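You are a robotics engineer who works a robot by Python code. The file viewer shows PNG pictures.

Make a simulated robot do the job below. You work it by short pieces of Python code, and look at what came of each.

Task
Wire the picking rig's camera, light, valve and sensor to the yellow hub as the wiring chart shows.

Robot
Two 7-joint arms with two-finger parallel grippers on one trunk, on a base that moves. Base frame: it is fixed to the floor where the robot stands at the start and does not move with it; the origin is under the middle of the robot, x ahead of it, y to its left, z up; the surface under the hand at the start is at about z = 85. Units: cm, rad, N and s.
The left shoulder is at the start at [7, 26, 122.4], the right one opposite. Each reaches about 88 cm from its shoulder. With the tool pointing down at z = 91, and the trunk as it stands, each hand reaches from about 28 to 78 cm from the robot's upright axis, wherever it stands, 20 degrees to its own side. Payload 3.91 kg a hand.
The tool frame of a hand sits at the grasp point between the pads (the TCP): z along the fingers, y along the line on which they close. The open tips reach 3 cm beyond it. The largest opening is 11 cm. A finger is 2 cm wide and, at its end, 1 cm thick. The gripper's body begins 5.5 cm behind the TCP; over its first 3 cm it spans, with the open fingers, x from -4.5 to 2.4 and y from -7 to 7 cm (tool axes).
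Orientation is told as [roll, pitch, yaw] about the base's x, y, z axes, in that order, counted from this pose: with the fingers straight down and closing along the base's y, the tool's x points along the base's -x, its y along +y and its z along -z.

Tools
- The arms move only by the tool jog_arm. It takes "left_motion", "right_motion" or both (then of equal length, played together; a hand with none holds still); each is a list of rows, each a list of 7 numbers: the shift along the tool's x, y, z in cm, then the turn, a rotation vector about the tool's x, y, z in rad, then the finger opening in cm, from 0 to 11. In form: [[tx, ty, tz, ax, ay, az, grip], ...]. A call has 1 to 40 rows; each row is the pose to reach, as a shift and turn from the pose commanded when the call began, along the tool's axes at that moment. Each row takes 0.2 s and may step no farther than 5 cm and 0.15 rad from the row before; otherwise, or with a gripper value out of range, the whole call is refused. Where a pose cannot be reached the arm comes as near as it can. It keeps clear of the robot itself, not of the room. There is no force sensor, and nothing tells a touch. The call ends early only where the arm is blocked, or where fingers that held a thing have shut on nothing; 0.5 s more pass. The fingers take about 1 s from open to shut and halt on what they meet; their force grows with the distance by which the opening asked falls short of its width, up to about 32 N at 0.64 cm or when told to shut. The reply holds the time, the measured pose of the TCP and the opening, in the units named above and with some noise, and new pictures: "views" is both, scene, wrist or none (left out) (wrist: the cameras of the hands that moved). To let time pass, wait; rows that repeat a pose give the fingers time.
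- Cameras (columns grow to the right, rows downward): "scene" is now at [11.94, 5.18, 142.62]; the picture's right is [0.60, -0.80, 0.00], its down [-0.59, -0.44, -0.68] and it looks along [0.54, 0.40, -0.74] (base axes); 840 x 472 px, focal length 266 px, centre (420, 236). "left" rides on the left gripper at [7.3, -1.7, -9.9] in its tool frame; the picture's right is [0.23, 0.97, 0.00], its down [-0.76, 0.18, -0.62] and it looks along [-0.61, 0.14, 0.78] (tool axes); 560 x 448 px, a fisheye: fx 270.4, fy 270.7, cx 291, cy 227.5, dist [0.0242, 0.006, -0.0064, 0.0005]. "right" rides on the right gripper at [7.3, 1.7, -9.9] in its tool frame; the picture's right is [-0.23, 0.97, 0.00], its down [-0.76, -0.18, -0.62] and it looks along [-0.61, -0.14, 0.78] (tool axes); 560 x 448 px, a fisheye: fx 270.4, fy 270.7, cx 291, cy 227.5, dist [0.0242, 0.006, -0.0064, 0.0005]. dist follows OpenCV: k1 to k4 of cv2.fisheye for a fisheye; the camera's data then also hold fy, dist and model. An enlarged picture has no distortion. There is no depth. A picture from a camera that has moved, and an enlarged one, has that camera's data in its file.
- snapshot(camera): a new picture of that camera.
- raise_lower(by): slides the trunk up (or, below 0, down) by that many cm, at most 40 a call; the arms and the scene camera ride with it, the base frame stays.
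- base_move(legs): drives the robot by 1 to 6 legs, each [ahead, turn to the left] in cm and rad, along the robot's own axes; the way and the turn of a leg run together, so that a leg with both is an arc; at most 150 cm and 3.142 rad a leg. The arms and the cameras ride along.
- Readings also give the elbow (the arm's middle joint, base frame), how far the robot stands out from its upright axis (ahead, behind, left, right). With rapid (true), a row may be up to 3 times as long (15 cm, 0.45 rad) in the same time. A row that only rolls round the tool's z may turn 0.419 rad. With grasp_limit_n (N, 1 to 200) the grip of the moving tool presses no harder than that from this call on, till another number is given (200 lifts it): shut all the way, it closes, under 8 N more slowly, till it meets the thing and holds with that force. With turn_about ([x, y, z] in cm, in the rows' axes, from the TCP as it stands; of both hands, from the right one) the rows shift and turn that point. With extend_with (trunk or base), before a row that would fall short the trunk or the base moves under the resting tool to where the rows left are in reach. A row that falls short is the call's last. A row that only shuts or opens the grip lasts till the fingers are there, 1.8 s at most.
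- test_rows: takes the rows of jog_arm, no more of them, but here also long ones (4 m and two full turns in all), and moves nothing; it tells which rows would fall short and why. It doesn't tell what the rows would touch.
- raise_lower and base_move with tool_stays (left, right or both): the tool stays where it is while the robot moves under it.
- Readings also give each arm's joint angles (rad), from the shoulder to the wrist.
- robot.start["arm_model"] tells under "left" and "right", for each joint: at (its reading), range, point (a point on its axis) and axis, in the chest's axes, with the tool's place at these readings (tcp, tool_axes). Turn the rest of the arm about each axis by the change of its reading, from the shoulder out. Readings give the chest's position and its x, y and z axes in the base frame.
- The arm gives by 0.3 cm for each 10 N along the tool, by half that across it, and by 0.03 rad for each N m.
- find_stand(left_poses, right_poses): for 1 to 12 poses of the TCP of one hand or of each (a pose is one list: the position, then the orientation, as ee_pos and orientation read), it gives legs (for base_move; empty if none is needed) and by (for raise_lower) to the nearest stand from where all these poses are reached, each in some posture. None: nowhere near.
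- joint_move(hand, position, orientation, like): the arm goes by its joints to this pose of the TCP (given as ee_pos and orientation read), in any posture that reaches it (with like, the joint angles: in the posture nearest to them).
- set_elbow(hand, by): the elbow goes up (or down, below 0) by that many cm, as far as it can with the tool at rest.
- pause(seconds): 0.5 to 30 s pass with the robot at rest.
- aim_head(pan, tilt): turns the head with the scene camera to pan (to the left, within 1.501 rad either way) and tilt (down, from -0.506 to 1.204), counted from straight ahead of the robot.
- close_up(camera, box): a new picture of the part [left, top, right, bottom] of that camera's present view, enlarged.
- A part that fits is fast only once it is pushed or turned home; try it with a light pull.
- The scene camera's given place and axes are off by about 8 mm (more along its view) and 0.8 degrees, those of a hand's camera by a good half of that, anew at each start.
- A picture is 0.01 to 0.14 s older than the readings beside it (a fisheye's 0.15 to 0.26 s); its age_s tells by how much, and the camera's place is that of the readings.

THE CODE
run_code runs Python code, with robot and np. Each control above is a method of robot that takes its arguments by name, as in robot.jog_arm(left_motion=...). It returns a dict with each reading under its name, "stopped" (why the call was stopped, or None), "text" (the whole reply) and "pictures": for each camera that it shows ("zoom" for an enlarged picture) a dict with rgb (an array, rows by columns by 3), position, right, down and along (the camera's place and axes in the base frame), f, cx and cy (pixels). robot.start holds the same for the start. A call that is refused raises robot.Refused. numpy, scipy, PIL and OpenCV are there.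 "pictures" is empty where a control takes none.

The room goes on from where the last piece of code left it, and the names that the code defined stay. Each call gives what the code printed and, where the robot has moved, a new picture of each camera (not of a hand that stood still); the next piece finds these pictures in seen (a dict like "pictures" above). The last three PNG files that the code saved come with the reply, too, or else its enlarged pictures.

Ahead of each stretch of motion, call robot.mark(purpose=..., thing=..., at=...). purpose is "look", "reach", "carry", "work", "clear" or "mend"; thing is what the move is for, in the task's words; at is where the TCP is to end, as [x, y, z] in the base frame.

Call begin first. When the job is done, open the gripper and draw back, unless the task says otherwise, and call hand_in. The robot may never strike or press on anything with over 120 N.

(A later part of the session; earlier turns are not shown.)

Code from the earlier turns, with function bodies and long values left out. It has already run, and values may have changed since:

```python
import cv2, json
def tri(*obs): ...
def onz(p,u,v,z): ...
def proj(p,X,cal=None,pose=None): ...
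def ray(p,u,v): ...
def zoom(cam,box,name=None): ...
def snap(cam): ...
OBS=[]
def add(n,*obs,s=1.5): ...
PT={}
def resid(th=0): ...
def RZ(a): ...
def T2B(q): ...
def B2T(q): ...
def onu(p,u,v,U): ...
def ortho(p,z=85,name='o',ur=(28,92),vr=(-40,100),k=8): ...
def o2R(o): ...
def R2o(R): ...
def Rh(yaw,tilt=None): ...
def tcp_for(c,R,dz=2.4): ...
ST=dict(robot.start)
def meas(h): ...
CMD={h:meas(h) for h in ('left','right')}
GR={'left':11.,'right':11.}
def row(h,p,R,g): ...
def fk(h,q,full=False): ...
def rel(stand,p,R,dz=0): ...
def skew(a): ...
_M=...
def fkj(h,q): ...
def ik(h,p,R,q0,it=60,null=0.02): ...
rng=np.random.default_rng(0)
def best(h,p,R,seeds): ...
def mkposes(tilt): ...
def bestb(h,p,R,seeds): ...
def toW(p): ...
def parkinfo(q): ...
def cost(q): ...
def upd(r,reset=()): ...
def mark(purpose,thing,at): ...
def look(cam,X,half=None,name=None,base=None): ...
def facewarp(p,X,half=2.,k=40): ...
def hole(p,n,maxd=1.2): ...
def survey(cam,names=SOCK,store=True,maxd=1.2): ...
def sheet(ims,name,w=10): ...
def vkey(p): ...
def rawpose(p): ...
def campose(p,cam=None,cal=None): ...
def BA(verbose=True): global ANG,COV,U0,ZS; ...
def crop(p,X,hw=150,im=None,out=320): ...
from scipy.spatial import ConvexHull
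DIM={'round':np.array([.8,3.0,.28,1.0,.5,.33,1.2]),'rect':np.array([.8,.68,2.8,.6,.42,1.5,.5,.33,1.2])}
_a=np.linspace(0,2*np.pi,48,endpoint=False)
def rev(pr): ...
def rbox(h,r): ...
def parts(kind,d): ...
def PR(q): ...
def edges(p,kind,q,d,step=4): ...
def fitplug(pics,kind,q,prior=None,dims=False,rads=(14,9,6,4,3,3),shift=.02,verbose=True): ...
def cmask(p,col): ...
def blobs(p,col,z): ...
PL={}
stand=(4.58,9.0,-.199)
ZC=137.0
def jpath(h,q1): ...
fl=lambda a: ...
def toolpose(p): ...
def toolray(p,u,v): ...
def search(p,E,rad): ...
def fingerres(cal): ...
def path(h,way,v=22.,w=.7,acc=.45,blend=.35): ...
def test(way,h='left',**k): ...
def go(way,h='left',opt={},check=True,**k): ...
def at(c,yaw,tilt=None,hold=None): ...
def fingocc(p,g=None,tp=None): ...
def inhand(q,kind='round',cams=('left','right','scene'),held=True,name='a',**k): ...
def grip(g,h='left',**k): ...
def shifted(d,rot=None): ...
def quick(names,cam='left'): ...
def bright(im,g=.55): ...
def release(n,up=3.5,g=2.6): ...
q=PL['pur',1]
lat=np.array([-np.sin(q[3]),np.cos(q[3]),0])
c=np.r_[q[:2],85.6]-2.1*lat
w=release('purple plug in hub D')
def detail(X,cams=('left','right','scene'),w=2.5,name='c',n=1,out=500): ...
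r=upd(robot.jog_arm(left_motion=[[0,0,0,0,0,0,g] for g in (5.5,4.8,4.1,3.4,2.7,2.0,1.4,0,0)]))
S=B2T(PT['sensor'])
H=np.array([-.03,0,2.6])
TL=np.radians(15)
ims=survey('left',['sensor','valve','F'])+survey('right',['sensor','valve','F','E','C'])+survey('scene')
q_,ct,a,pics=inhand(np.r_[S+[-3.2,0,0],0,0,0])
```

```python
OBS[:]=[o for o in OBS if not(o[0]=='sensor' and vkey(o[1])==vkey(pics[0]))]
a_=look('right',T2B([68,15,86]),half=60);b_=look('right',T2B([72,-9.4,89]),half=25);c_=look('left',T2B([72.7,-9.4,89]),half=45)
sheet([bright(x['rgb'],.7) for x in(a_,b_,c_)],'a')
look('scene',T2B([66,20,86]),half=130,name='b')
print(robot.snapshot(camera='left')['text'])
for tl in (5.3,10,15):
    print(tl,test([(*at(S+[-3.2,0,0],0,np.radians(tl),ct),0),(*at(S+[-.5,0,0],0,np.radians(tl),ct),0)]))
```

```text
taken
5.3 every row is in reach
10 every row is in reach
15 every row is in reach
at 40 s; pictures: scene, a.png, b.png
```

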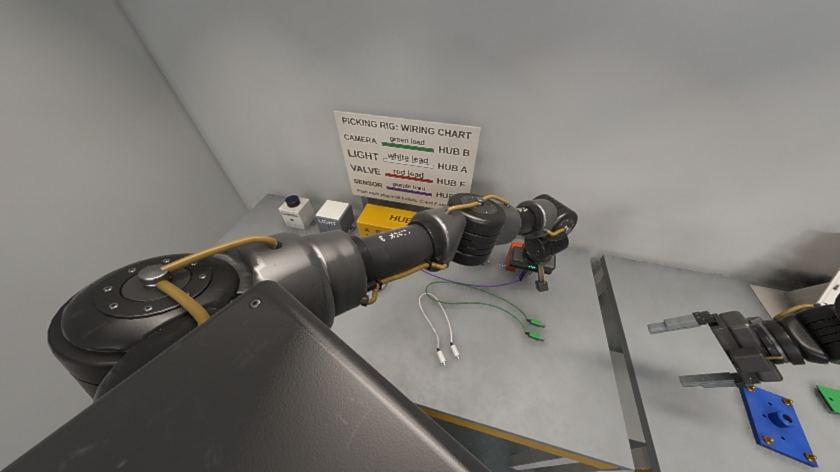

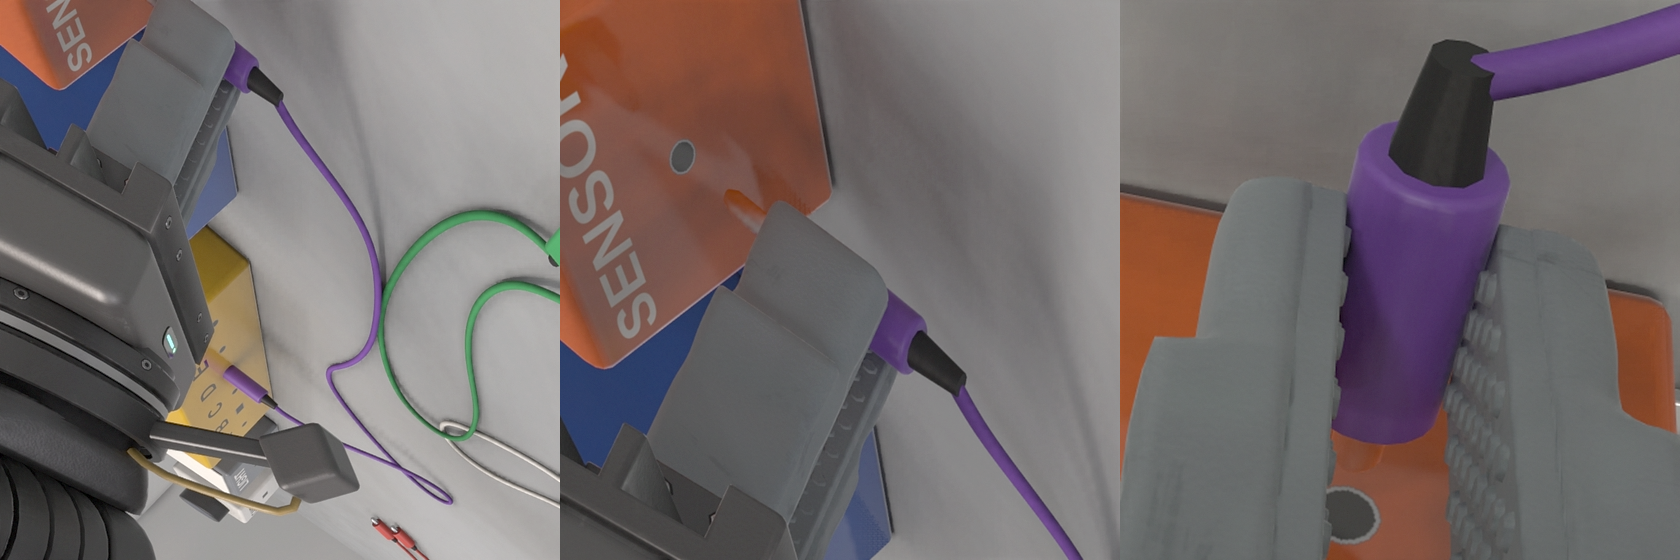

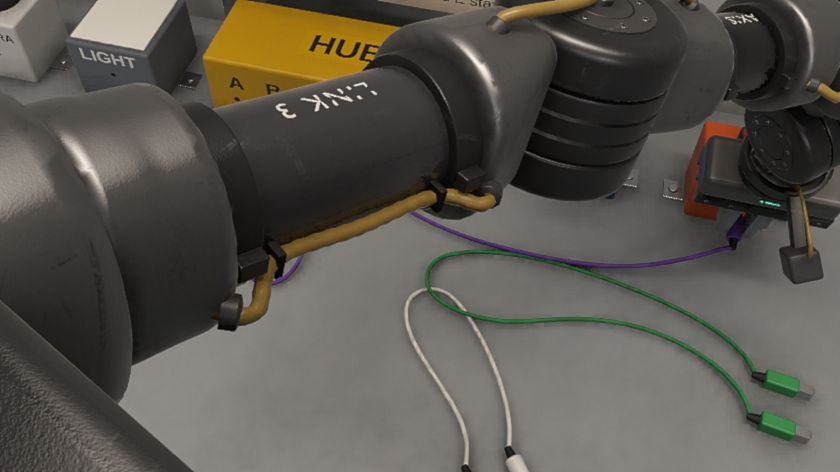

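```python
TILT=np.radians(6);HOLD=np.array([-.2,0,2.45])
c=np.array([70.6,-9.4,85.68])
mark('mend','purple lead, plug slipped in the fingers',at(c,0)[0])
go([(*at(c+[0,0,1.2],0,None,ct),0,10),(*at(c,0,None,ct),0,5)])
q_,ct,a,pics=inhand(np.r_[c,0,0,0])
```

```text
t 42.4 rows 5 at [70.51 -9.31 88.65] err [ 0.05  0.08 -0.02] [-2. -2.  3.] grip 1.21 q [0.97, -0.129, -0.49, 0.414, -0.724, -1.18, 1.491]
plug [70.561 -9.289 85.71 ] [-0.1 -0.6 -0. ] sd [0.032 0.01  0.042] [0.3 0.5 0.6] shift cm [[0.0, -0.0], [-0.14, -0.06], [0.11, 0.02]] 
in tool [ 0.211 -0.01   2.923] tilt 5.42 yaw -0.32 tool by cam - cmd [ 0.002  0.111 -0.028] [ 0.9 -0.9  3.2]
at 42 s; pictures: scene, left, a.png
```

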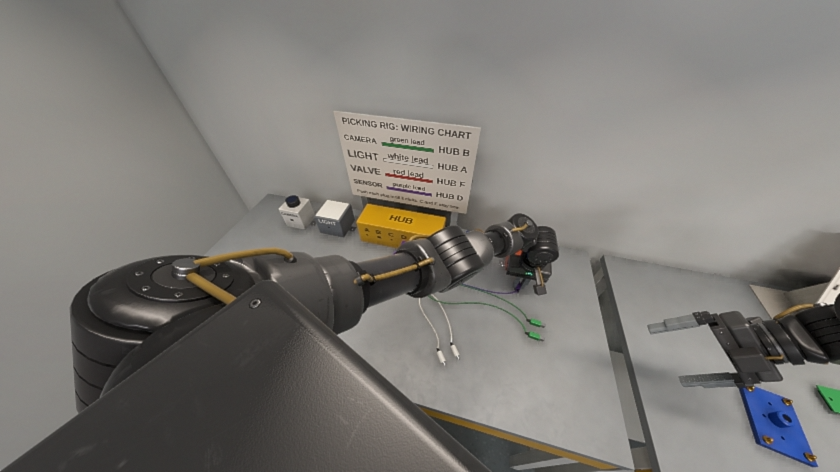

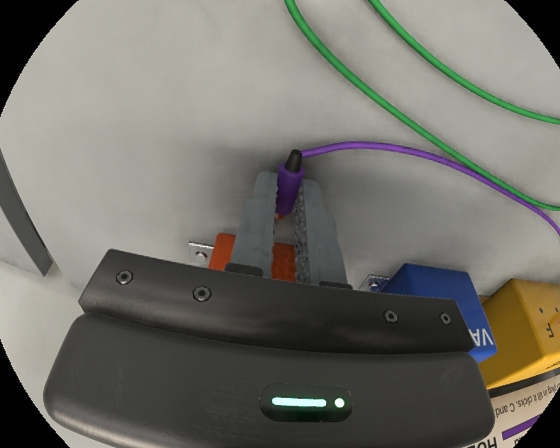

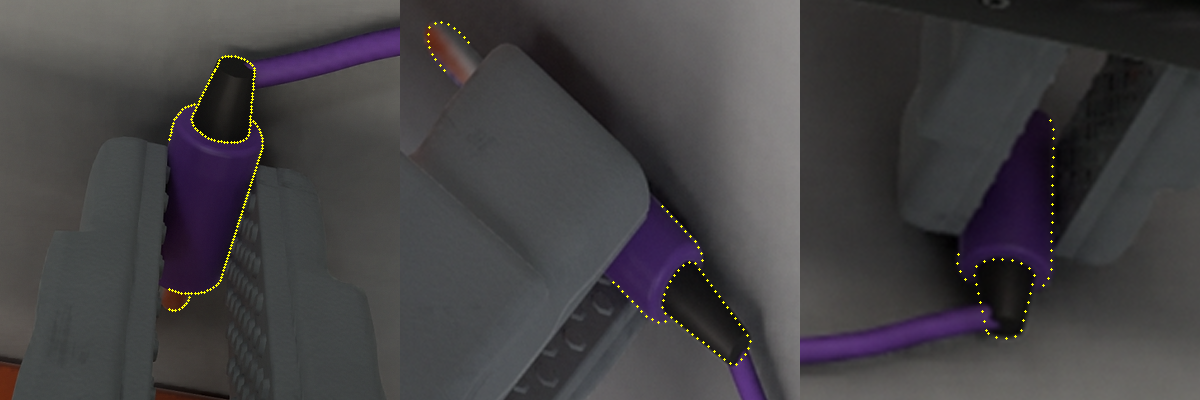

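```python
print(ST['chest position'],ST['left_elbow'])
grip(2.4)
c=np.array([70.56,-9.4,85.61])
go([(*at(c,0),2.4,5)],acc=.25)
q_,ct,a,pics=inhand(np.r_[c,0,0,0],held=False)
```

```text
[4.59, 8.99, 136.91] [47.29, 20.66, 118.23]
t 43.2 grip 2.42 [ 0.077  0.056 -0.027]
t 43.9 rows 2 at [70.24 -9.49 88.05] err [ 0.14 -0.09  0.02] [ 0. -2.  4.] grip 2.42 q [0.962, -0.131, -0.501, 0.41, -0.707, -1.169, 1.482]
plug [70.701 -9.611 85.529] [-16.9   0.2  -0. ] sd [0.032 0.007 0.039] [0.3 0.4 0.6] shift cm [[0.0, -0.0], [-0.19, -0.01], [0.1, -0.07]] 
in tool [-0.181 -0.265  2.541] tilt 6.24 yaw -16.81 tool by cam - cmd [0.146 0.048 0.011] [ 1.8 -1.6  3.4]
at 44 s; pictures: scene, left, a.png
```

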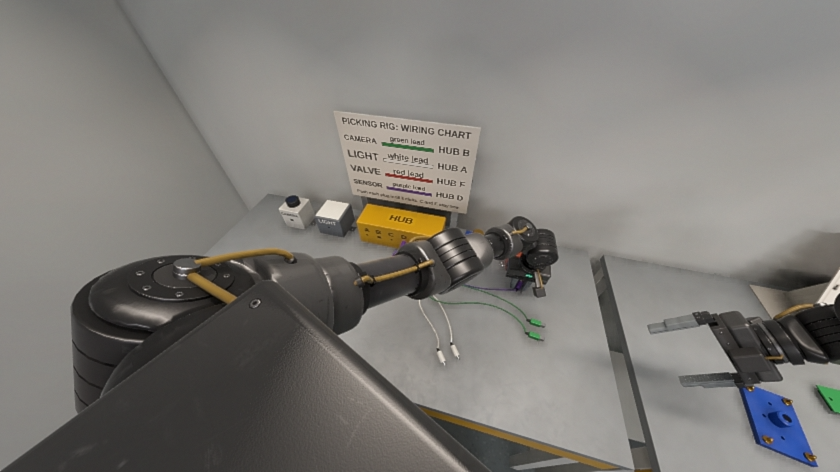

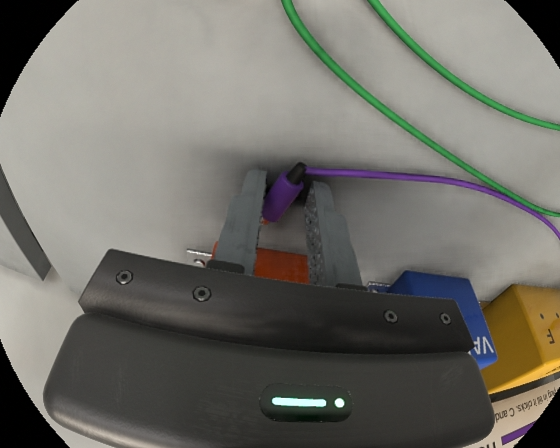

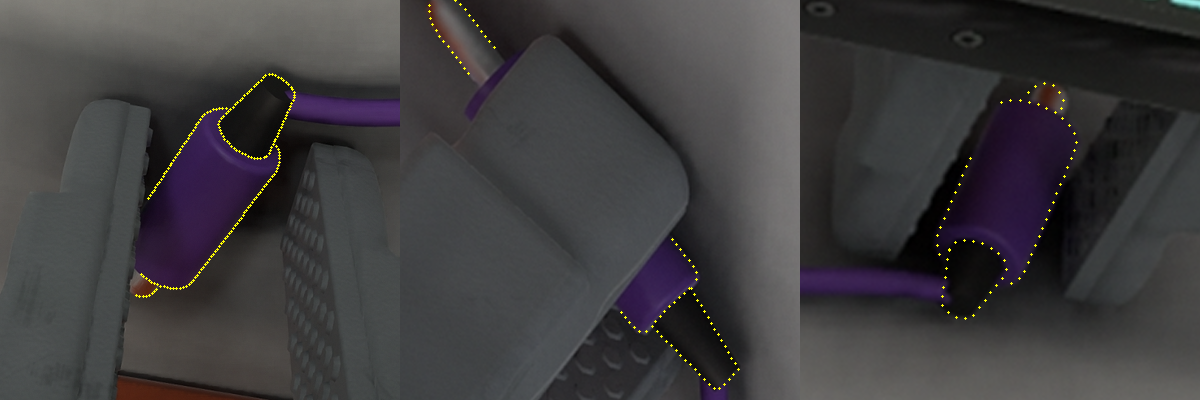

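```python
grip(0)
q_,ct,a,pics=inhand(np.r_[70.7,-9.35,85.6,0,0,0])
```

```text
t 44.7 grip 1.26 [ 0.131 -0.133  0.024]
plug [71.038 -9.384 85.658] [ 0.4 -0.4 -0. ] sd [0.043 0.012 0.05 ] [0.3 0.4 0.6] shift cm [[0.0, 0.0], [0.0, 0.0], [0.06, 0.08]] 
in tool [-0.536 -0.005  2.458] tilt 5.67 yaw 0.24 tool by cam - cmd [0.139 0.014 0.02 ] [ 1.8 -1.5  2.8]
at 45 s; pictures: scene, left, a.png
```

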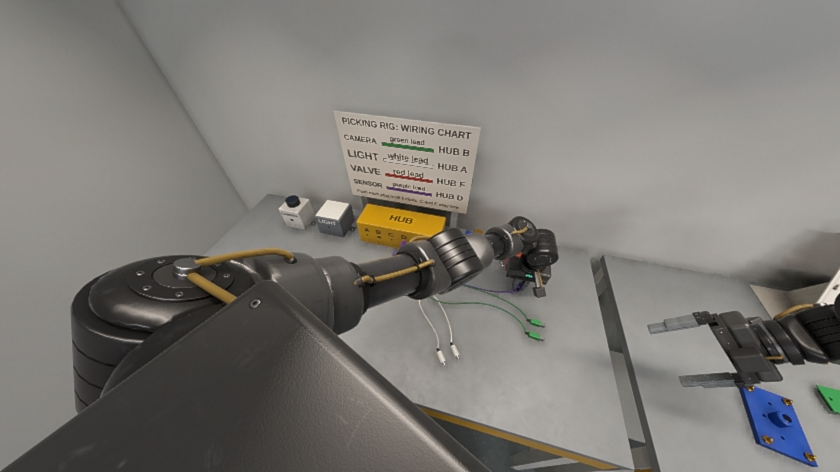

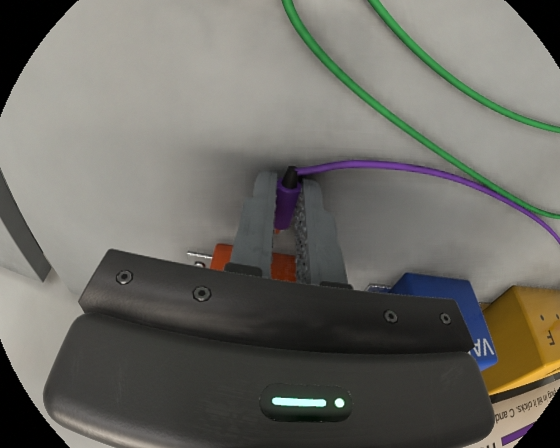

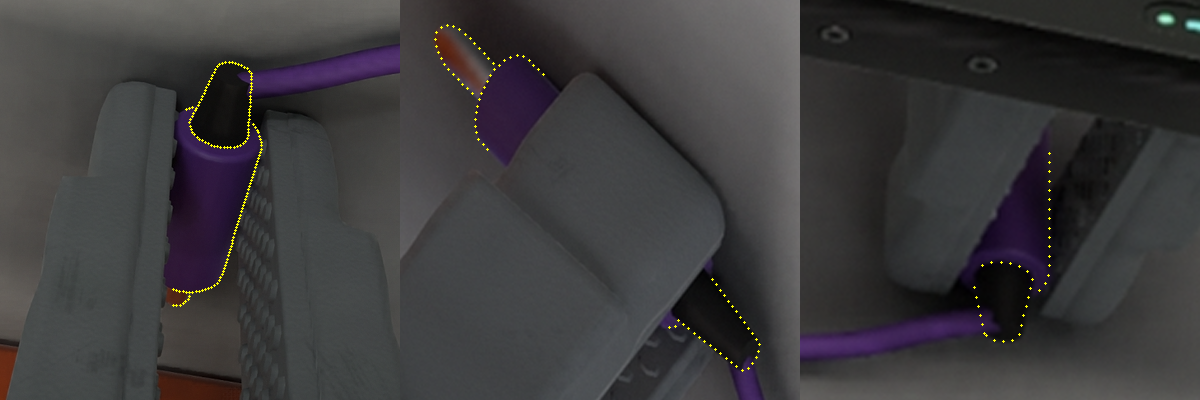

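```python
def hole2(p,n,q=None,kind='round'):
    """outline fit of a partly hidden socket"""
    im,W=facewarp(p,PT[n],half=1.5,k=60);g=cv2.GaussianBlur(im.max(2).astype(np.float32),(0,0),1.);N=len(g);sq=n in('B','camera')
    uv=proj(p,W.reshape(-1,3)).astype(np.float32).reshape(N,N,2);M=np.zeros(p['rgb'].shape[:2],np.uint8)
    t,R=toolpose(snap('left'));gw=ST['left_gripper_width']
    shapes=[np.array([[x,s*y,z] for x in(-1.02,1.02) for y in(gw/2-.08,gw/2+1.5) for z in(-5,3.02)])@R.T+t for s in(-1,1)]
    if q is not None:
        c,Rp=PR(q);shapes+=[P@Rp.T+c for P in parts(kind,DIM[kind])[0]]
    for X in shapes:
        u=proj(p,X);cv2.fillConvexPoly(M,np.round(u[ConvexHull(u).vertices]).astype(np.int32),1)
    vis=cv2.erode(1-cv2.remap(M,uv[...,0],uv[...,1],0),np.ones((9,9),np.uint8)).astype(np.float32)
    gy,gx=np.gradient(g);mag=np.hypot(gx,gy);sc=vis/np.maximum(1,mag/12);gx*=sc;gy*=sc
    if sq:
        s=np.linspace(-.9,.9,20);o=np.ones(20);P=np.r_[np.c_[s,o],np.c_[s,-o],np.c_[o,s],np.c_[-o,s]]*[.645,.455];Nn=np.repeat([[0,1],[0,-1],[1,0],[-1,0]],20,0)
    else: Nn=np.c_[np.cos(_a),np.sin(_a)];P=Nn*.325
    d=np.arange(-.45,.45,.005);DX,DY=np.meshgrid(d,d);sc=0
    for x,nn in zip(P,Nn):
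        mx=((DX+x[0])*60+N/2-.5).astype(np.float32);my=((DY+x[1])*60+N/2-.5).astype(np.float32)
        sc=sc+np.maximum(0,cv2.remap(gx,mx,my,1)*nn[0]+cv2.remap(gy,mx,my,1)*nn[1])
    i=np.unravel_index(sc.argmax(),sc.shape);dx,dy=DX[i],DY[i];im=cv2.resize(bright(im,.7),(400,400))
    for x in P: cv2.circle(im,(int((dx+x[0]+1.5)*400/3),int((dy+x[1]+1.5)*400/3)),1,(0,255,0),-1)
    return np.array([0,-dx,-dy]),sc.max()/len(P),im
def align(n,guess,near,kind='round',cams=('left','right','scene')):
    quick(near);S=B2T(PT[n])
    q,ct,a,pics=inhand(np.r_[S+guess,0,0,0],kind,cams=cams)
    ims=[]
    for cam in cams[:2]:
        p=look(cam,PT[n],half=50 if cam=='left' else 25);d,s,im=hole2(p,n,q,kind);ims.append(im);print(cam,'hole offset',d,'score %.1f'%s)
    sheet(ims,'b')
    c,Rp=PR(q);tip=B2T(c+Rp[:,0]*(2.36 if kind=='round' else 2.8));print('to socket: centre',S-q[:3],'tip',S-tip)
    return q,ct,a
S=B2T(PT['sensor']);H=np.array([-.54,0,2.48]);TL=np.radians(5.9)
mark('carry','purple lead to the sensor',at(S+[-3.1,0,0],0,TL,H)[0])
go([(*at(S+[-4.3,-.05,-.6],0,TL,H),0,10),(*at(S+[-3.15,-.05,0.02],0,TL,H),0,6)])
q_,ct,a=align('sensor',[-3.1,0,0],['valve','F'])
```

```text
t 46.0 rows 5 at [71.97 -9.26 91.71] err [ 0.03  0.13 -0.13] [ 0. -4.  3.] grip 1.26 q [1.018, -0.122, -0.435, 0.415, -0.775, -1.234, 1.497]
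rms 0.46 max 2.7 ang 10.89 U0 75.877 ZS 89.402 [-9.313  5.709 20.483 24.987 29.494 34.003 38.508 43.013 57.775 72.798]
plug [72.813 -9.292 89.296] [ 0.6 -0.6 -0. ] sd [0.043 0.011 0.049] [0.2 0.4 0.6] shift cm [[0.0, 0.0], [0.0, 0.0], [0.02, -0.01]] 
in tool [-0.56   0.005  2.494] tilt 5.54 yaw 0.3 tool by cam - cmd [ 0.05   0.048 -0.122] [ 0.7 -3.6  3.9]
left hole offset [0.   0.05 0.03] score 3.1
right hole offset [ 0.   -0.    0.01] score 6.6
to socket: centre [ 3.057 -0.02   0.11 ] tip [ 0.698 -0.043  0.087]
at 46 s; pictures: scene, left, a.png, b.png
```

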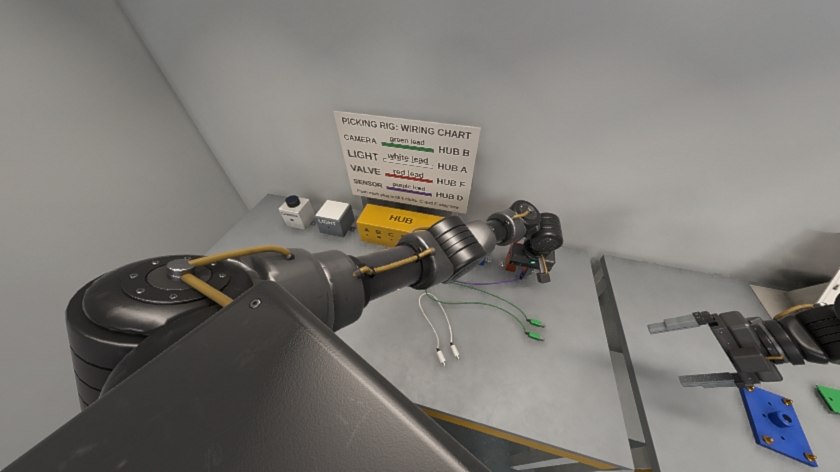

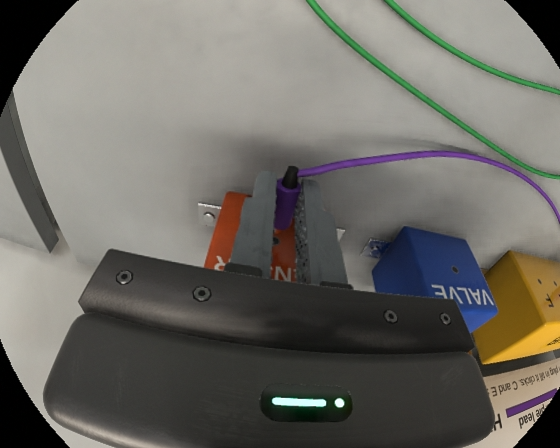

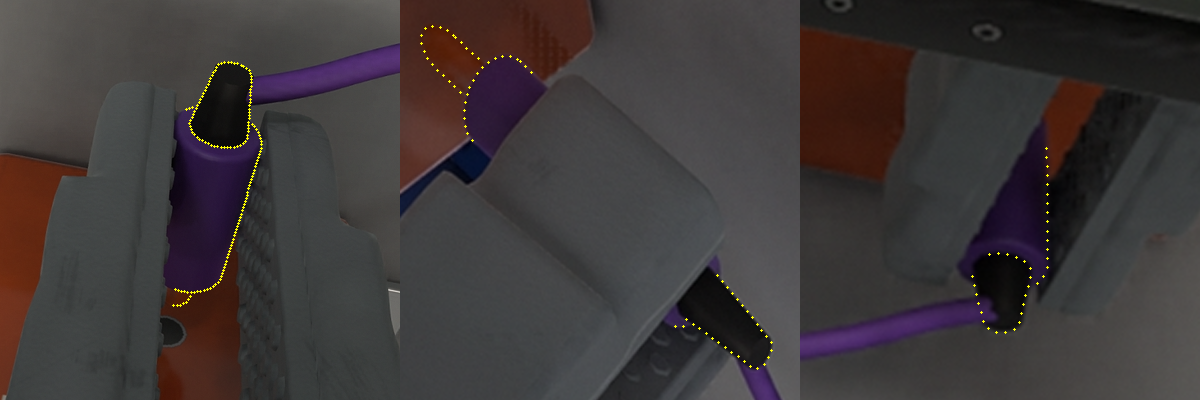

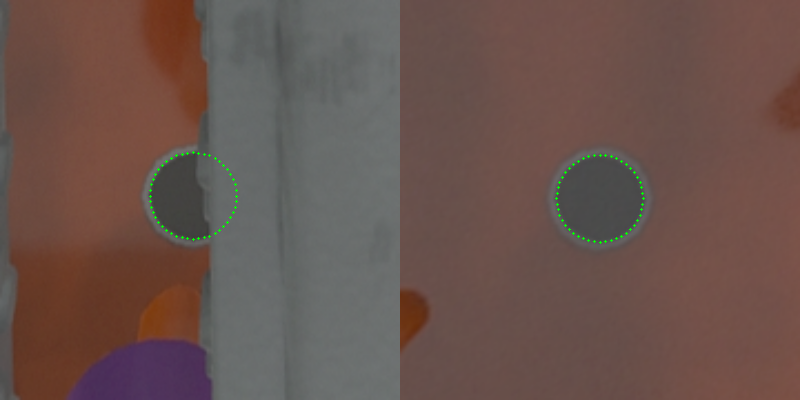

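```python
def lag():
    t,R=toolpose(snap('left'));return B2T((t+meas('left')[0])/2-CMD['left'][0])
def insert(n,thing,dist,dv,dz,near,kind='round',over=.85,rot=None,cams=('left','right','scene')):
    gap=dist-(2.36 if kind=='round' else 2.8);seat=dist-1.4;l0=lag()
    mark('work',thing,shifted([seat,dv,dz])[0])
    go([(*shifted([max(0,gap-.45),dv,dz],rot),0,2),(*shifted([seat-.42,dv,dz],rot),0,2.5)],acc=.3)
    l=lag()-l0;print('give',l)
    if l[0]>-.33:
        go([(*shifted([.42+over,0,0]),0,2.5)],acc=.3);print('give',lag()-l0)
    else: print('resists early')
    return seated(n,near,kind,l0,cams)
def seated(n,near,kind,l0,cams=('left','right','scene')):
    global L0_,GIVE
    quick(near);S=B2T(PT[n]);L0_=l0;GIVE=lag()-l0
    q,ct,a,pics=inhand(np.r_[S+[-1.45,0,0],0,0,0],kind,cams=cams);print('to socket',S-q[:3],'give',GIVE);detail(PT[n]);return q
q_=insert('sensor','purple lead into the sensor',3.06,0,.11,['valve','F'])
```

```text
t 47.2 rows 5 at [73.08 -9.28 91.84] err [-0.1   0.07 -0.11] [2. 4. 3.] grip 1.26 q [1.066, -0.145, -0.417, 0.293, -0.654, -1.192, 1.361]
give [-0.172 -0.015  0.024]
t 48.5 rows 5 at [73.76 -9.31 91.96] err [-0.69  0.04  0.01] [ 7. 13.  1.] grip 1.26 q [1.07, -0.171, -0.332, 0.253, -0.443, -1.222, 1.129]
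give [-0.722 -0.02   0.065]
rms 0.46 max 2.7 ang 10.9 U0 75.877 ZS 89.399 [-9.316  5.704 20.478 24.98  29.488 33.997 38.502 43.007 57.771 72.797]
plug [74.537 -9.265 89.395] [ 0.2  1.  -0. ] sd [0.045 0.012 0.055] [0.3 0.5 0.6] shift cm [[0.0, 0.0], [-0.02, 0.01], [0.07, 0.03]] 
in tool [-0.558  0.002  2.506] tilt 6.12 yaw 0.24 tool by cam - cmd [-0.693  0.079 -0.107] [ 6.1 13.2 -0.5]
to socket [ 1.335 -0.051  0.008] give [-0.734 -0.029  0.077]
at 49 s; pictures: scene, left, a.png, c.png
```

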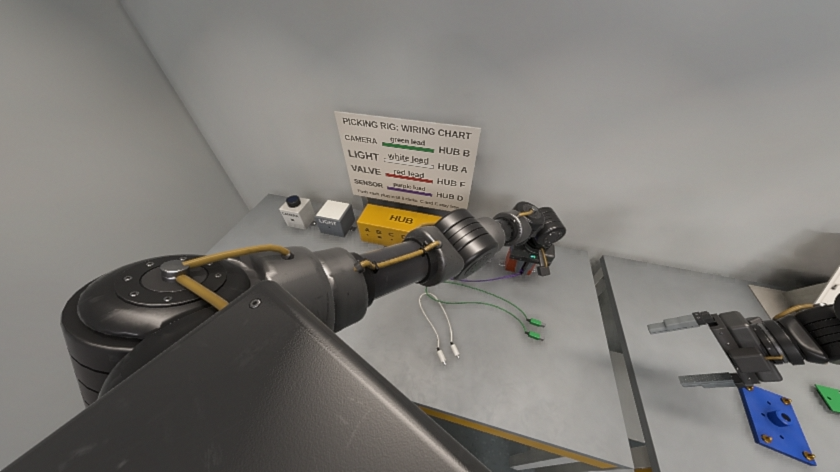

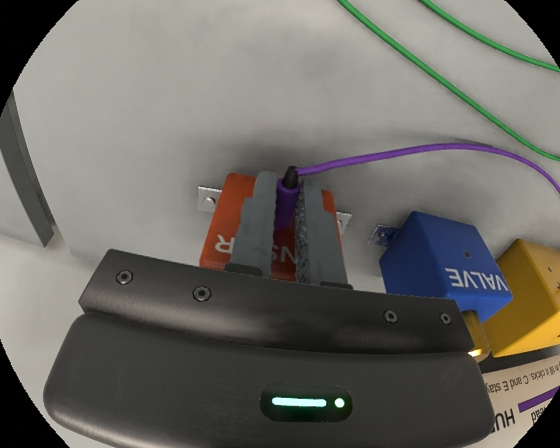

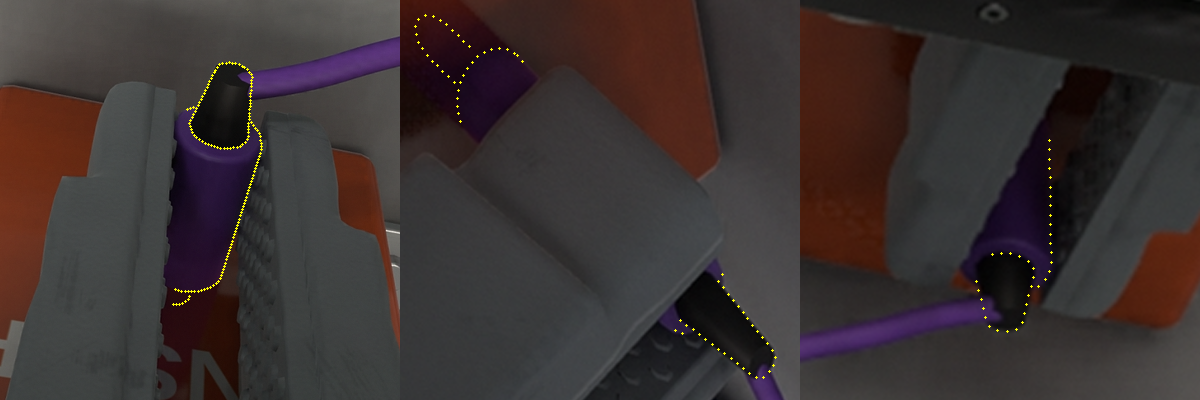

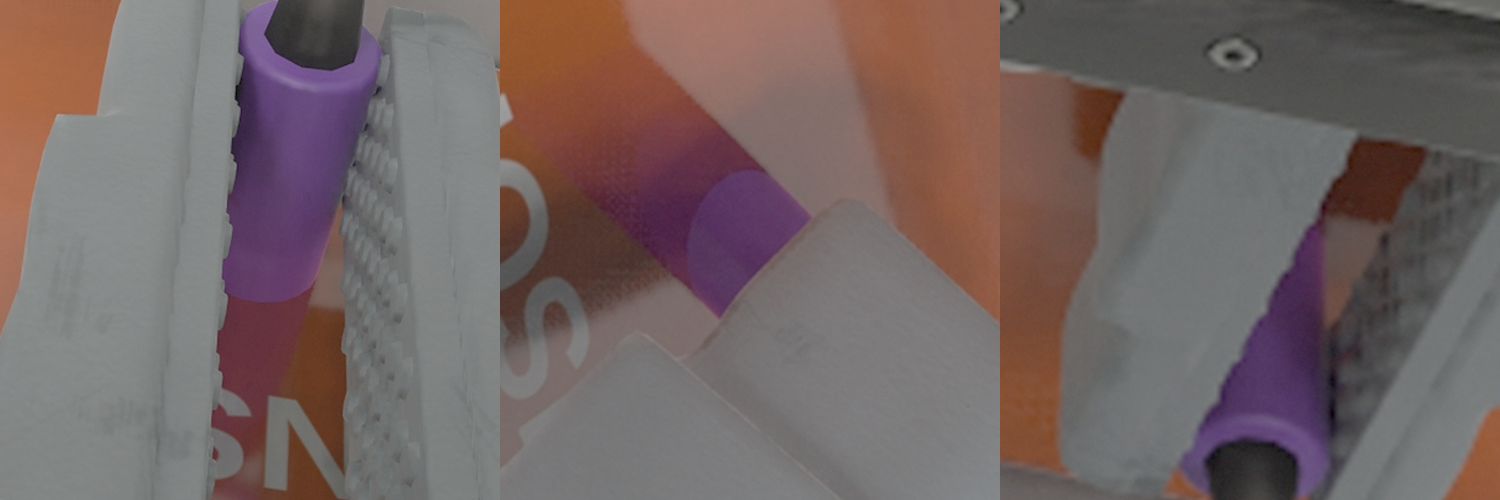

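```python
def pull(n,near,kind='round',by=.25,cams=('left','right','scene')):
    go([(*shifted([GIVE[0]-by,0,0]),0,3)],acc=.3)
    return seated(n,near,kind,L0_,cams)
q_=pull('sensor',['valve','F'])
COL='red'
for i in (0,1):
    q=PL['red',i].copy();q[:3]+=[-.35,.2,.28]
    pics=[look(c,T2B(q[:3])) for c in('right','scene')]
    PL['red',i],d,im=fitplug(pics,'round',q,shift=.05,prior=lambda x:np.array([(x[2]-85.6)/.03,x[4]/.005]))
for tl in (6,10):
  tl=np.radians(tl);q=PL['red',0];S0_=B2T(PT['sensor'])
  for s in('F','valve'):
    S=B2T(PT[s])
    print(s,test([(*at(S0_+[-2,0,4],0),3),(*at([66,5,95],-.3,tl),3),(*at(q[:3]+[0,0,6],q[3],tl),3),(*at(q[:3],q[3],tl),3),(*at(q[:3]+[0,0,5],q[3],tl),3),(*at(S+[-8,0,1],-.15,tl),3),(*at(S+[-3,0,0],0,tl),3),(*at(S+[-.5,0,0],0,tl),3),(*at(S+[-2,0,4],0,tl),3)]))
```

```text
t 49.6 rows 4 at [73.72 -9.3  91.92] err [ 0.25  0.06 -0.03] [-2. -5. -1.] grip 1.26 q [0.983, -0.148, -0.316, 0.447, -0.471, -1.314, 1.157]
rms 0.46 max 2.7 ang 10.89 U0 75.872 ZS 89.399 [-9.304  5.713 20.484 24.985 29.492 34.001 38.505 43.01  57.774 72.799]
plug [74.528 -9.264 89.403] [ 0.3  0.  -0. ] sd [0.045 0.012 0.054] [0.2 0.5 0.6] shift cm [[0.0, 0.0], [0.01, -0.0], [0.05, 0.05]] 
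in tool [-0.551 -0.002  2.488] tilt 6.0 yaw 0.23 tool by cam - cmd [ 0.256  0.095 -0.128] [-1.  -0.9  1.1]
to socket [ 1.339 -0.04   0.   ] give [ 0.214 -0.012  0.047]
plug [59.606 59.904 85.6  ] [-37.7  -0.   -0. ] sd [0.073 0.301 0.03 ] [5.4 0.3 0.6] shift cm [[0.0, -0.0], [0.0, 0.0]] 
plug [62.111 63.084 85.599] [-39.3  -0.    0. ] sd [0.066 0.313 0.03 ] [4.  0.3 0.6] shift cm [[0.0, -0.0], [0.0, 0.0]] 
F every row is in reach
valve every row is in reach
F every row is in reach
valve every row is in reach
at 50 s; pictures: scene, right, a.png, c.png
```

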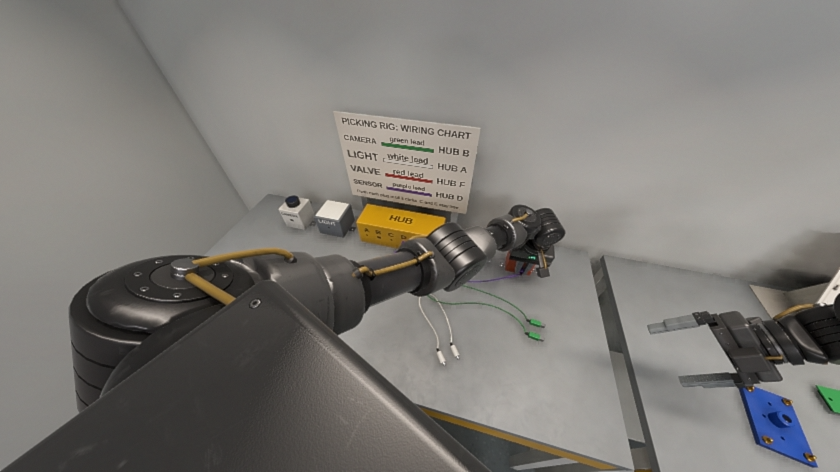

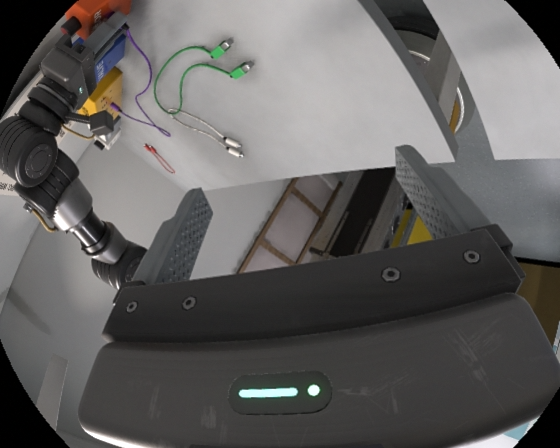

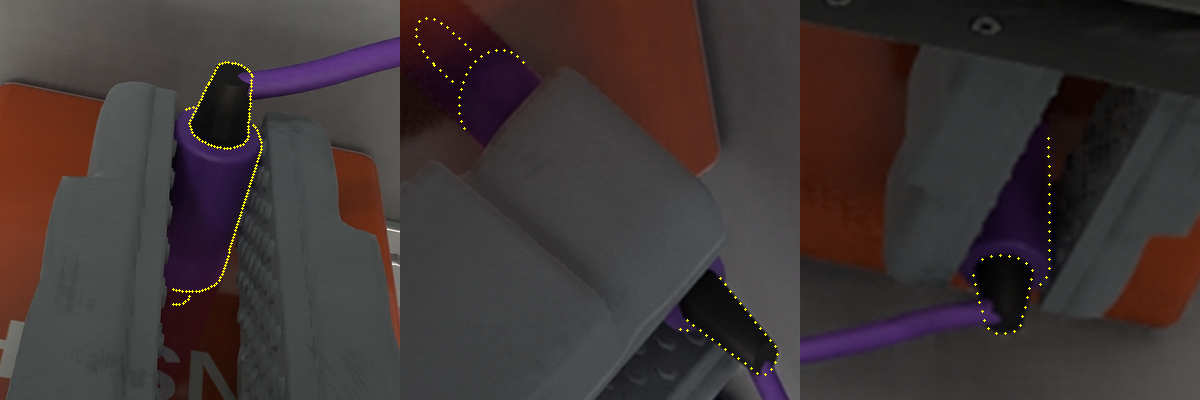

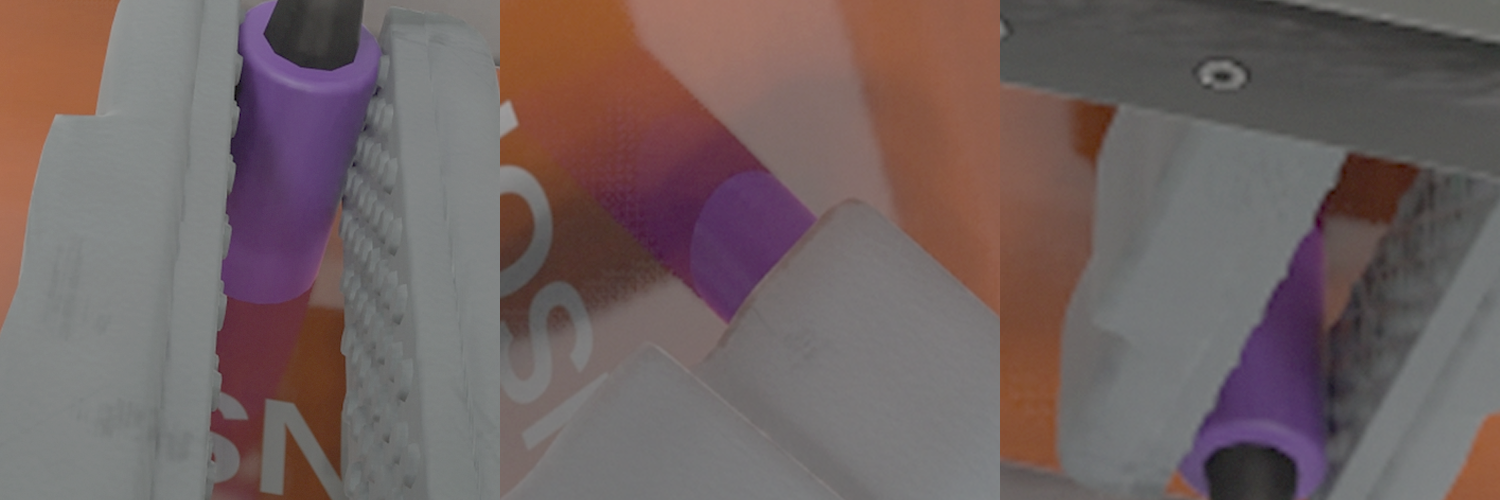

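```python
def testw(way,h='left'):
    return robot.test_rows(**{h+'_motion':[row(h,*x[:3]) for x in way]})['text']
q=PL['red',0];SV=B2T(PT['valve']);SF=B2T(PT['F'])
pre=[(*at(S0_+[-2,0,4],0),3),(*at([66,5,95],-.3),3),(*at(q[:3]+[0,0,6],q[3]),3),(*at(q[:3],q[3]),3),(*at(q[:3]+[0,0,5],q[3]),3),(*at(SV+[-8,0,1],-.15),3),(*at(SV+[-3,0,0],0),3),(*at(SV+[-2,0,4],0),3)]
for c in ([60,42,85.6],[52,38,85.6],[62,56,85.6]):
  for y in (.6,1.0,1.4,1.8):
    c=np.array(c);print(c,y,testw(pre+[(*at(c+[0,0,6],y),3),(*at(c,y),3),(*at(c+[0,0,5],y),3),(*at(SF+[-6,0,0],0),3),(*at(SF+[-1,0,0],0),3)])[:200])
im=ortho(look('right',T2B([62,30,85]),half=70),85.1,'a')
```

```text
[60.  42.  85.6] 0.6 left hand would fall short: row 3, 4, 5, 6, 9 (row 3: the arm would meet the robot's body; short by 55.2 cm and 0.367 rad; another posture of the arm reaches the last pose; with extend_with the robot 
[60.  42.  85.6] 1.0 left hand would fall short: row 3, 4, 5, 6, 9 (row 3: the arm would meet the robot's body; short by 55.2 cm and 0.367 rad; another posture of the arm reaches the last pose; with extend_with the robot 
[60.  42.  85.6] 1.4 left hand would fall short: row 3, 4, 5, 6, 9 (row 3: the arm would meet the robot's body; short by 55.2 cm and 0.367 rad; another posture of the arm reaches the last pose; with extend_with the robot 
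[60.  42.  85.6] 1.8 left hand would fall short: row 3, 4, 5, 6, 9, 11, 12 (row 3: the arm would meet the robot's body; short by 55.2 cm and 0.367 rad; another posture of the arm reaches the last pose; with extend_with th
[52.  38.  85.6] 0.6 left hand would fall short: row 3, 4, 5, 6, 9, 12 (row 3: the arm would meet the robot's body; short by 55.2 cm and 0.367 rad; another posture of the arm reaches the last pose; with extend_with the ro
[52.  38.  85.6] 1.0 left hand would fall short: row 3, 4, 5, 6, 9, 11 (row 3: the arm would meet the robot's body; short by 55.2 cm and 0.367 rad; another posture of the arm reaches the last pose; with extend_with the ro
[52.  38.  85.6] 1.4 left hand would fall short: row 3, 4, 5, 6, 9, 10, 11, 12 (row 3: the arm would meet the robot's body; short by 55.2 cm and 0.367 rad; another posture of the arm reaches the last pose; with extend_wit
[52.  38.  85.6] 1.8 left hand would fall short: row 3, 4, 5, 6, 9, 10, 11, 12 (row 3: the arm would meet the robot's body; short by 55.2 cm and 0.367 rad; another posture of the arm reaches the last pose; with extend_wit
[62.  56.  85.6] 0.6 left hand would fall short: row 3, 4, 5, 6, 9, 10, 11, 12 (row 3: the arm would meet the robot's body; short by 55.2 cm and 0.367 rad; another posture of the arm reaches the last pose; with extend_wit
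[62.  56.  85.6] 1.0 left hand would fall short: row 3, 4, 5, 6 (row 3: the arm would meet the robot's body; short by 55.2 cm and 0.367 rad; another posture of the arm reaches the last pose; with extend_with the robot loo
[62.  56.  85.6] 1.4 left hand would fall short: row 3, 4, 5, 6 (row 3: the arm would meet the robot's body; short by 55.2 cm and 0.367 rad; another posture of the arm reaches the last pose; with extend_with the robot loo
[62.  56.  85.6] 1.8 left hand would fall short: row 3, 4, 5, 6 (row 3: the arm would meet the robot's body; short by 55.2 cm and 0.367 rad; another posture of the arm reaches the last pose; with extend_with the robot loo
at 50 s; pictures: scene, a.png
```

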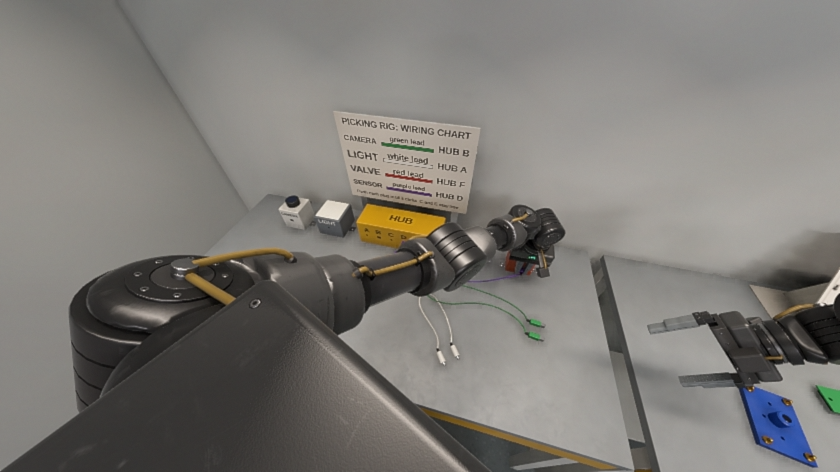

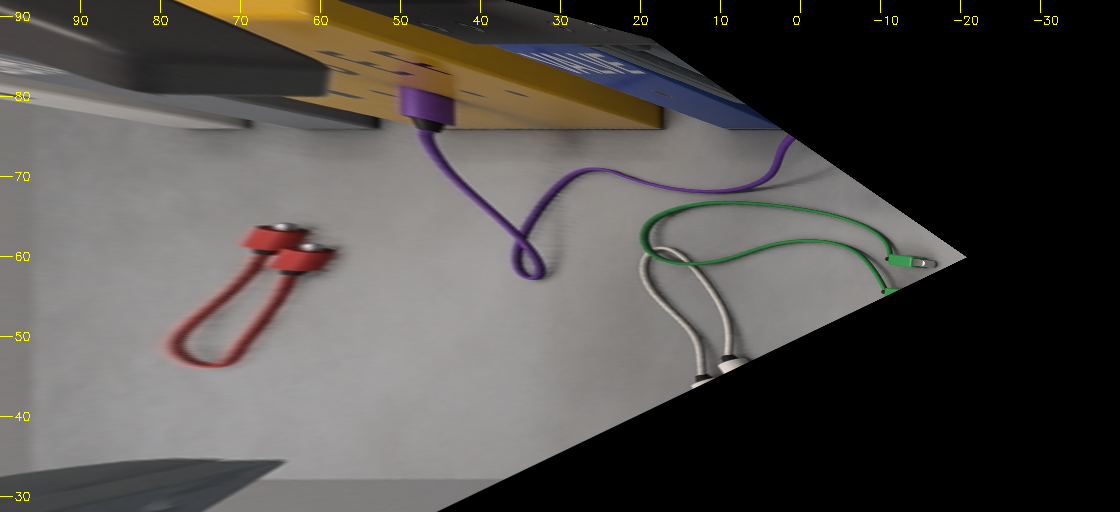

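```python
def allsols(p,R,n=50,h='left',null=.02):
    sols=[]
    for k in range(n):
        q,e,mg=ik(h,*rel(stand,p,R,ZC),rng.uniform(*_M[h]['rg'].T),it=80,null=null)
        if e<2e-3 and all(abs(q-s[0]).max()>.4 for s in sols): sols.append((q,mg))
    return sorted(sols,key=lambda s:-s[1])
for c,y in [([60,42,85.6],1.6),([62,56,85.6],1.6),([62,56,85.6],1.0),([60,54,85.6],2.1),(list(SF+[-2,0,0]),0),(list(SV+[-2,0,0]),0),([59.6,59.9,85.6],-.67)]:
    print(np.round(c),y)
    for q,mg in allsols(*at(c,y))[:7]: print('   ',q.round(2),round(mg,2),B2T(toW(fkj('left',q)[3][3])).round(0))
```

```text
[60. 42. 86.] 1.6
    [ 1.14  1.16 -1.83  1.68 -1.01 -0.3  -2.24] 0.46 [ 50.  54. 129.]
    [ 1.33  0.02  2.13  1.69  0.94 -0.27 -1.25] 0.42 [ 57.  19. 126.]
    [ 0.04  0.21  0.47  1.75  0.2  -1.88  1.32] 0.13 [ 30.  36. 100.]
[62. 56. 86.] 1.6
    [ 1.26  0.37  2.1   1.37  1.01 -0.18 -1.33] 0.46 [ 58.  32. 125.]
    [ 1.09  1.31 -1.85  1.39 -0.87 -0.09 -2.62] 0.38 [ 46.  59. 131.]
    [ 0.16  0.31  0.88  1.47 -0.14 -1.77  1.21] 0.24 [ 35.  39. 102.]
[62. 56. 86.] 1.0
    [ 1.25  0.37  2.1   1.41  1.03 -0.27 -1.97] 0.44 [ 58.  32. 125.]
    [ 0.16  0.27  0.93  1.51 -0.09 -1.74  0.52] 0.27 [ 34.  38. 102.]
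    [ 0.09  1.22 -0.41  1.38 -1.16 -0.38  2.79] 0.22 [ 40.  60. 123.]
[60. 54. 86.] 2.1
    [ 0.97  1.32 -1.67  1.45 -0.96 -0.12 -2.1 ] 0.5 [ 45.  59. 130.]
    [ 1.28  0.34  2.12  1.44  1.01 -0.14 -0.87] 0.44 [ 59.  31. 126.]
    [ 0.11  0.3   0.77  1.54  0.1  -1.84  1.58] 0.17 [ 33.  39. 102.]
[74. 20. 89.] 0
    [ 1.3   0.68 -1.77  1.28 -1.1  -0.19  2.55] 0.37 [ 58.  38. 128.]
    [ 0.44  0.1   0.17  1.43  0.   -1.78  0.19] 0.23 [ 42.  26. 104.]
    [ 1.46 -0.23  2.13  1.33  0.9  -0.05 -2.32] 0.17 [ 54.  10. 131.]
[74.  6. 89.] 0
    [ 0.61 -0.01 -0.23  1.15  0.56 -1.69  0.03] 0.32 [ 44.  19. 108.]
    [ 0.59 -0.01 -0.05  1.2  -0.18 -1.69  0.62] 0.31 [ 44.  20. 107.]
    [ 1.3   0.31 -1.74  0.96 -1.17 -0.16  2.61] 0.3 [ 59.  24. 127.]
    [ 1.51 -0.36  2.34  1.12  0.72  0.21 -2.09] 0.04 [ 52.   5. 133.]
[60. 60. 86.] -0.67
    [ 0.39  1.46 -1.18  1.37 -0.68  0.08  1.2 ] 0.78 [ 40.  62. 131.]
    [ 1.28  0.65  2.26  1.28  1.09 -0.17  2.44] 0.31 [ 57.  42. 127.]
    [ 0.23  0.31  1.14  1.42  0.11 -1.79 -1.55] 0.22 [ 36.  39. 103.]
at 50 s; pictures: none, as the robot has not moved
```

```python
q=PL['red',1];pg,Rg=at(q[:3]+[-1,.8,6],q[3])
qg,e,m=ik('left',*rel(stand,pg,Rg,ZC),[1.1,1.3,-1.85,1.39,-.87,-.09,1.4],it=30);print(qg,e,m)
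qs=np.array(ST['left_joint angles'])
for c in ([73.8,-9.3,93],[70,-7,95],[66,-3,96]):
    q0,e,m=ik('left',*rel(stand,*at(c,0),ZC),qs,it=20,null=0);print(c,q0,e)
    for t in np.linspace(0,1,9):
        p,R,J,PP=fkj('left',q0+t*(qg-q0));print('  ',B2T(toW(p)).round(1),B2T(RZ(stand[2])@R[:,2]).round(2),B2T(RZ(stand[2])@R[:,0]).round(2))
```

```text
[ 0.852  1.552 -1.546  1.323 -0.794  0.193  1.112] 7.944109290391273e-16 0.6718223055428203
[73.8, -9.3, 93] [ 0.955 -0.138 -0.244  0.615 -0.614 -1.47   1.262] 7.944109290391273e-16
   [73.3 -9.3 95.4] [ 0.1   0.   -0.99] [-0.99 -0.   -0.1 ]
   [81.8 -0.6 95.2] [ 0.32 -0.   -0.95] [-0.95  0.03 -0.32]
   [87.4  8.5 95.5] [ 0.47 -0.   -0.88] [-0.87  0.12 -0.47]
   [90.2 17.6 95.5] [ 0.56 -0.01 -0.83] [-0.8   0.25 -0.54]
   [90.  26.9 95. ] [ 0.58 -0.02 -0.81] [-0.74  0.4  -0.54]
   [87.  36.4 93.9] [ 0.53 -0.04 -0.84] [-0.71  0.53 -0.47]
   [81.  46.3 92.8] [ 0.43 -0.04 -0.9 ] [-0.7   0.61 -0.36]
   [72.2 55.9 92.6] [ 0.27 -0.04 -0.96] [-0.72  0.65 -0.23]
   [60.8 64.2 94. ] [ 0.08 -0.07 -0.99] [-0.77  0.63 -0.1 ]
[70, -7, 95] [ 0.779 -0.175 -0.045  0.999 -0.856 -1.765  1.38 ] 1.22068447960593e-15
   [69.5 -7.  97.4] [ 0.1   0.   -0.99] [-0.99 -0.   -0.1 ]
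   [76.7 -0.7 96.9] [ 0.31 -0.01 -0.95] [-0.95  0.06 -0.31]
   [81.8  6.2 96.5] [ 0.45 -0.02 -0.89] [-0.88  0.17 -0.45]
   [84.8 13.9 95.6] [ 0.53 -0.03 -0.85] [-0.8   0.31 -0.51]
   [85.4 22.7 94.3] [ 0.54 -0.04 -0.84] [-0.74  0.45 -0.5 ]
   [83.5 32.7 92.9] [ 0.49 -0.04 -0.87] [-0.7   0.57 -0.42]
   [78.8 43.6 91.9] [ 0.39 -0.04 -0.92] [-0.7   0.64 -0.32]
   [71.1 54.5 92.1] [ 0.24 -0.04 -0.97] [-0.72  0.66 -0.21]
   [60.8 64.2 94. ] [ 0.08 -0.07 -0.99] [-0.77  0.63 -0.1 ]
[66, -3, 96] [ 0.608 -0.274  0.155  1.344 -0.958 -2.007  1.294] 0.0001084502836743765
   [65.5 -3.  98.4] [ 0.1  -0.   -0.99] [-0.99 -0.   -0.1 ]
   [72.4  0.2 98.8] [ 0.33 -0.02 -0.94] [-0.94  0.1  -0.33]
   [77.4  4.3 98.6] [ 0.48 -0.05 -0.88] [-0.85  0.24 -0.48]
   [80.5  9.9 97.2] [ 0.55 -0.08 -0.83] [-0.75  0.4  -0.53]
   [81.8 17.6 95. ] [ 0.55 -0.1  -0.83] [-0.67  0.54 -0.5 ]
   [80.9 27.8 92.7] [ 0.48 -0.09 -0.87] [-0.64  0.65 -0.42]
   [77.3 39.8 91.3] [ 0.37 -0.07 -0.93] [-0.64  0.7  -0.31]
   [70.6 52.6 91.6] [ 0.23 -0.05 -0.97] [-0.69  0.7  -0.2 ]
   [60.8 64.2 94. ] [ 0.08 -0.07 -0.99] [-0.77  0.63 -0.1 ]
at 50 s; pictures: none, as the robot has not moved
```

```python
def selfmotion(p,R,q0,n=60,step=.08):
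    pr=rel(stand,p,R,ZC);q,_,_=ik('left',*pr,q0,it=20,null=0);last=None;out=[]
    for k in range(n):
        _,_,J,PP=fkj('left',q);out.append((q.copy(),PP[3][2]+ZC));nv=np.linalg.svd(J)[2][-1]
        if (last is None and nv[2]>0) or (last is not None and nv@last<0): nv=-nv
        last=nv;q,e,m=ik('left',*pr,q+step*nv,it=8,null=0)
        if e>1e-3 or m<.005: break
    return out
for c,y in (([73.8,-9.3,93],0),([71,-7,94],-.1)):
    print(c)
    for q_s,z in selfmotion(*at(c,y),qs)[::5]: print('  ',q_s.round(2),round(z,1))
for mid in ([70,0,95],[66,5,95],[68,20,95]):
  for y in (0,-.3,-.6):
    print(mid,y,test([(*at(S0_+[-1.7,0,3.5],0),3),(*at(mid,y),3),(pg,Rg,3)])[:150])
```

```text
[73.8, -9.3, 93]
   [ 0.96 -0.14 -0.24  0.62 -0.61 -1.47  1.26] 117.9
   [ 1.05 -0.12 -0.34  0.46 -0.82 -1.33  1.49] 120.8
   [ 1.16 -0.13 -0.52  0.25 -0.92 -1.13  1.63] 124.6
[71, -7, 94]
   [ 0.81 -0.14 -0.08  0.92 -0.87 -1.68  1.31] 113.5
   [ 0.76 -0.15 -0.12  1.01 -0.58 -1.71  1.06] 112.1
   [ 0.73 -0.16 -0.19  1.06 -0.28 -1.72  0.81] 111.3
   [ 0.72 -0.16 -0.27  1.07  0.03 -1.72  0.57] 111.1
   [ 0.73 -0.16 -0.34  1.05  0.33 -1.72  0.33] 111.4
   [ 0.76 -0.18 -0.4   0.99  0.64 -1.71  0.08] 112.2
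   [ 0.8  -0.22 -0.41  0.89  0.92 -1.67 -0.18] 113.6
   [ 0.86 -0.28 -0.34  0.77  1.15 -1.58 -0.43] 115.6
   [ 0.92 -0.35 -0.14  0.65  1.3  -1.41 -0.65] 118.1
[70, 0, 95] 0 every row is in reach
[70, 0, 95] -0.3 every row is in reach
[70, 0, 95] -0.6 every row is in reach
[66, 5, 95] 0 every row is in reach
[66, 5, 95] -0.3 every row is in reach
[66, 5, 95] -0.6 every row is in reach
[68, 20, 95] 0 every row is in reach
[68, 20, 95] -0.3 every row is in reach
[68, 20, 95] -0.6 every row is in reach
at 50 s; pictures: scene
```

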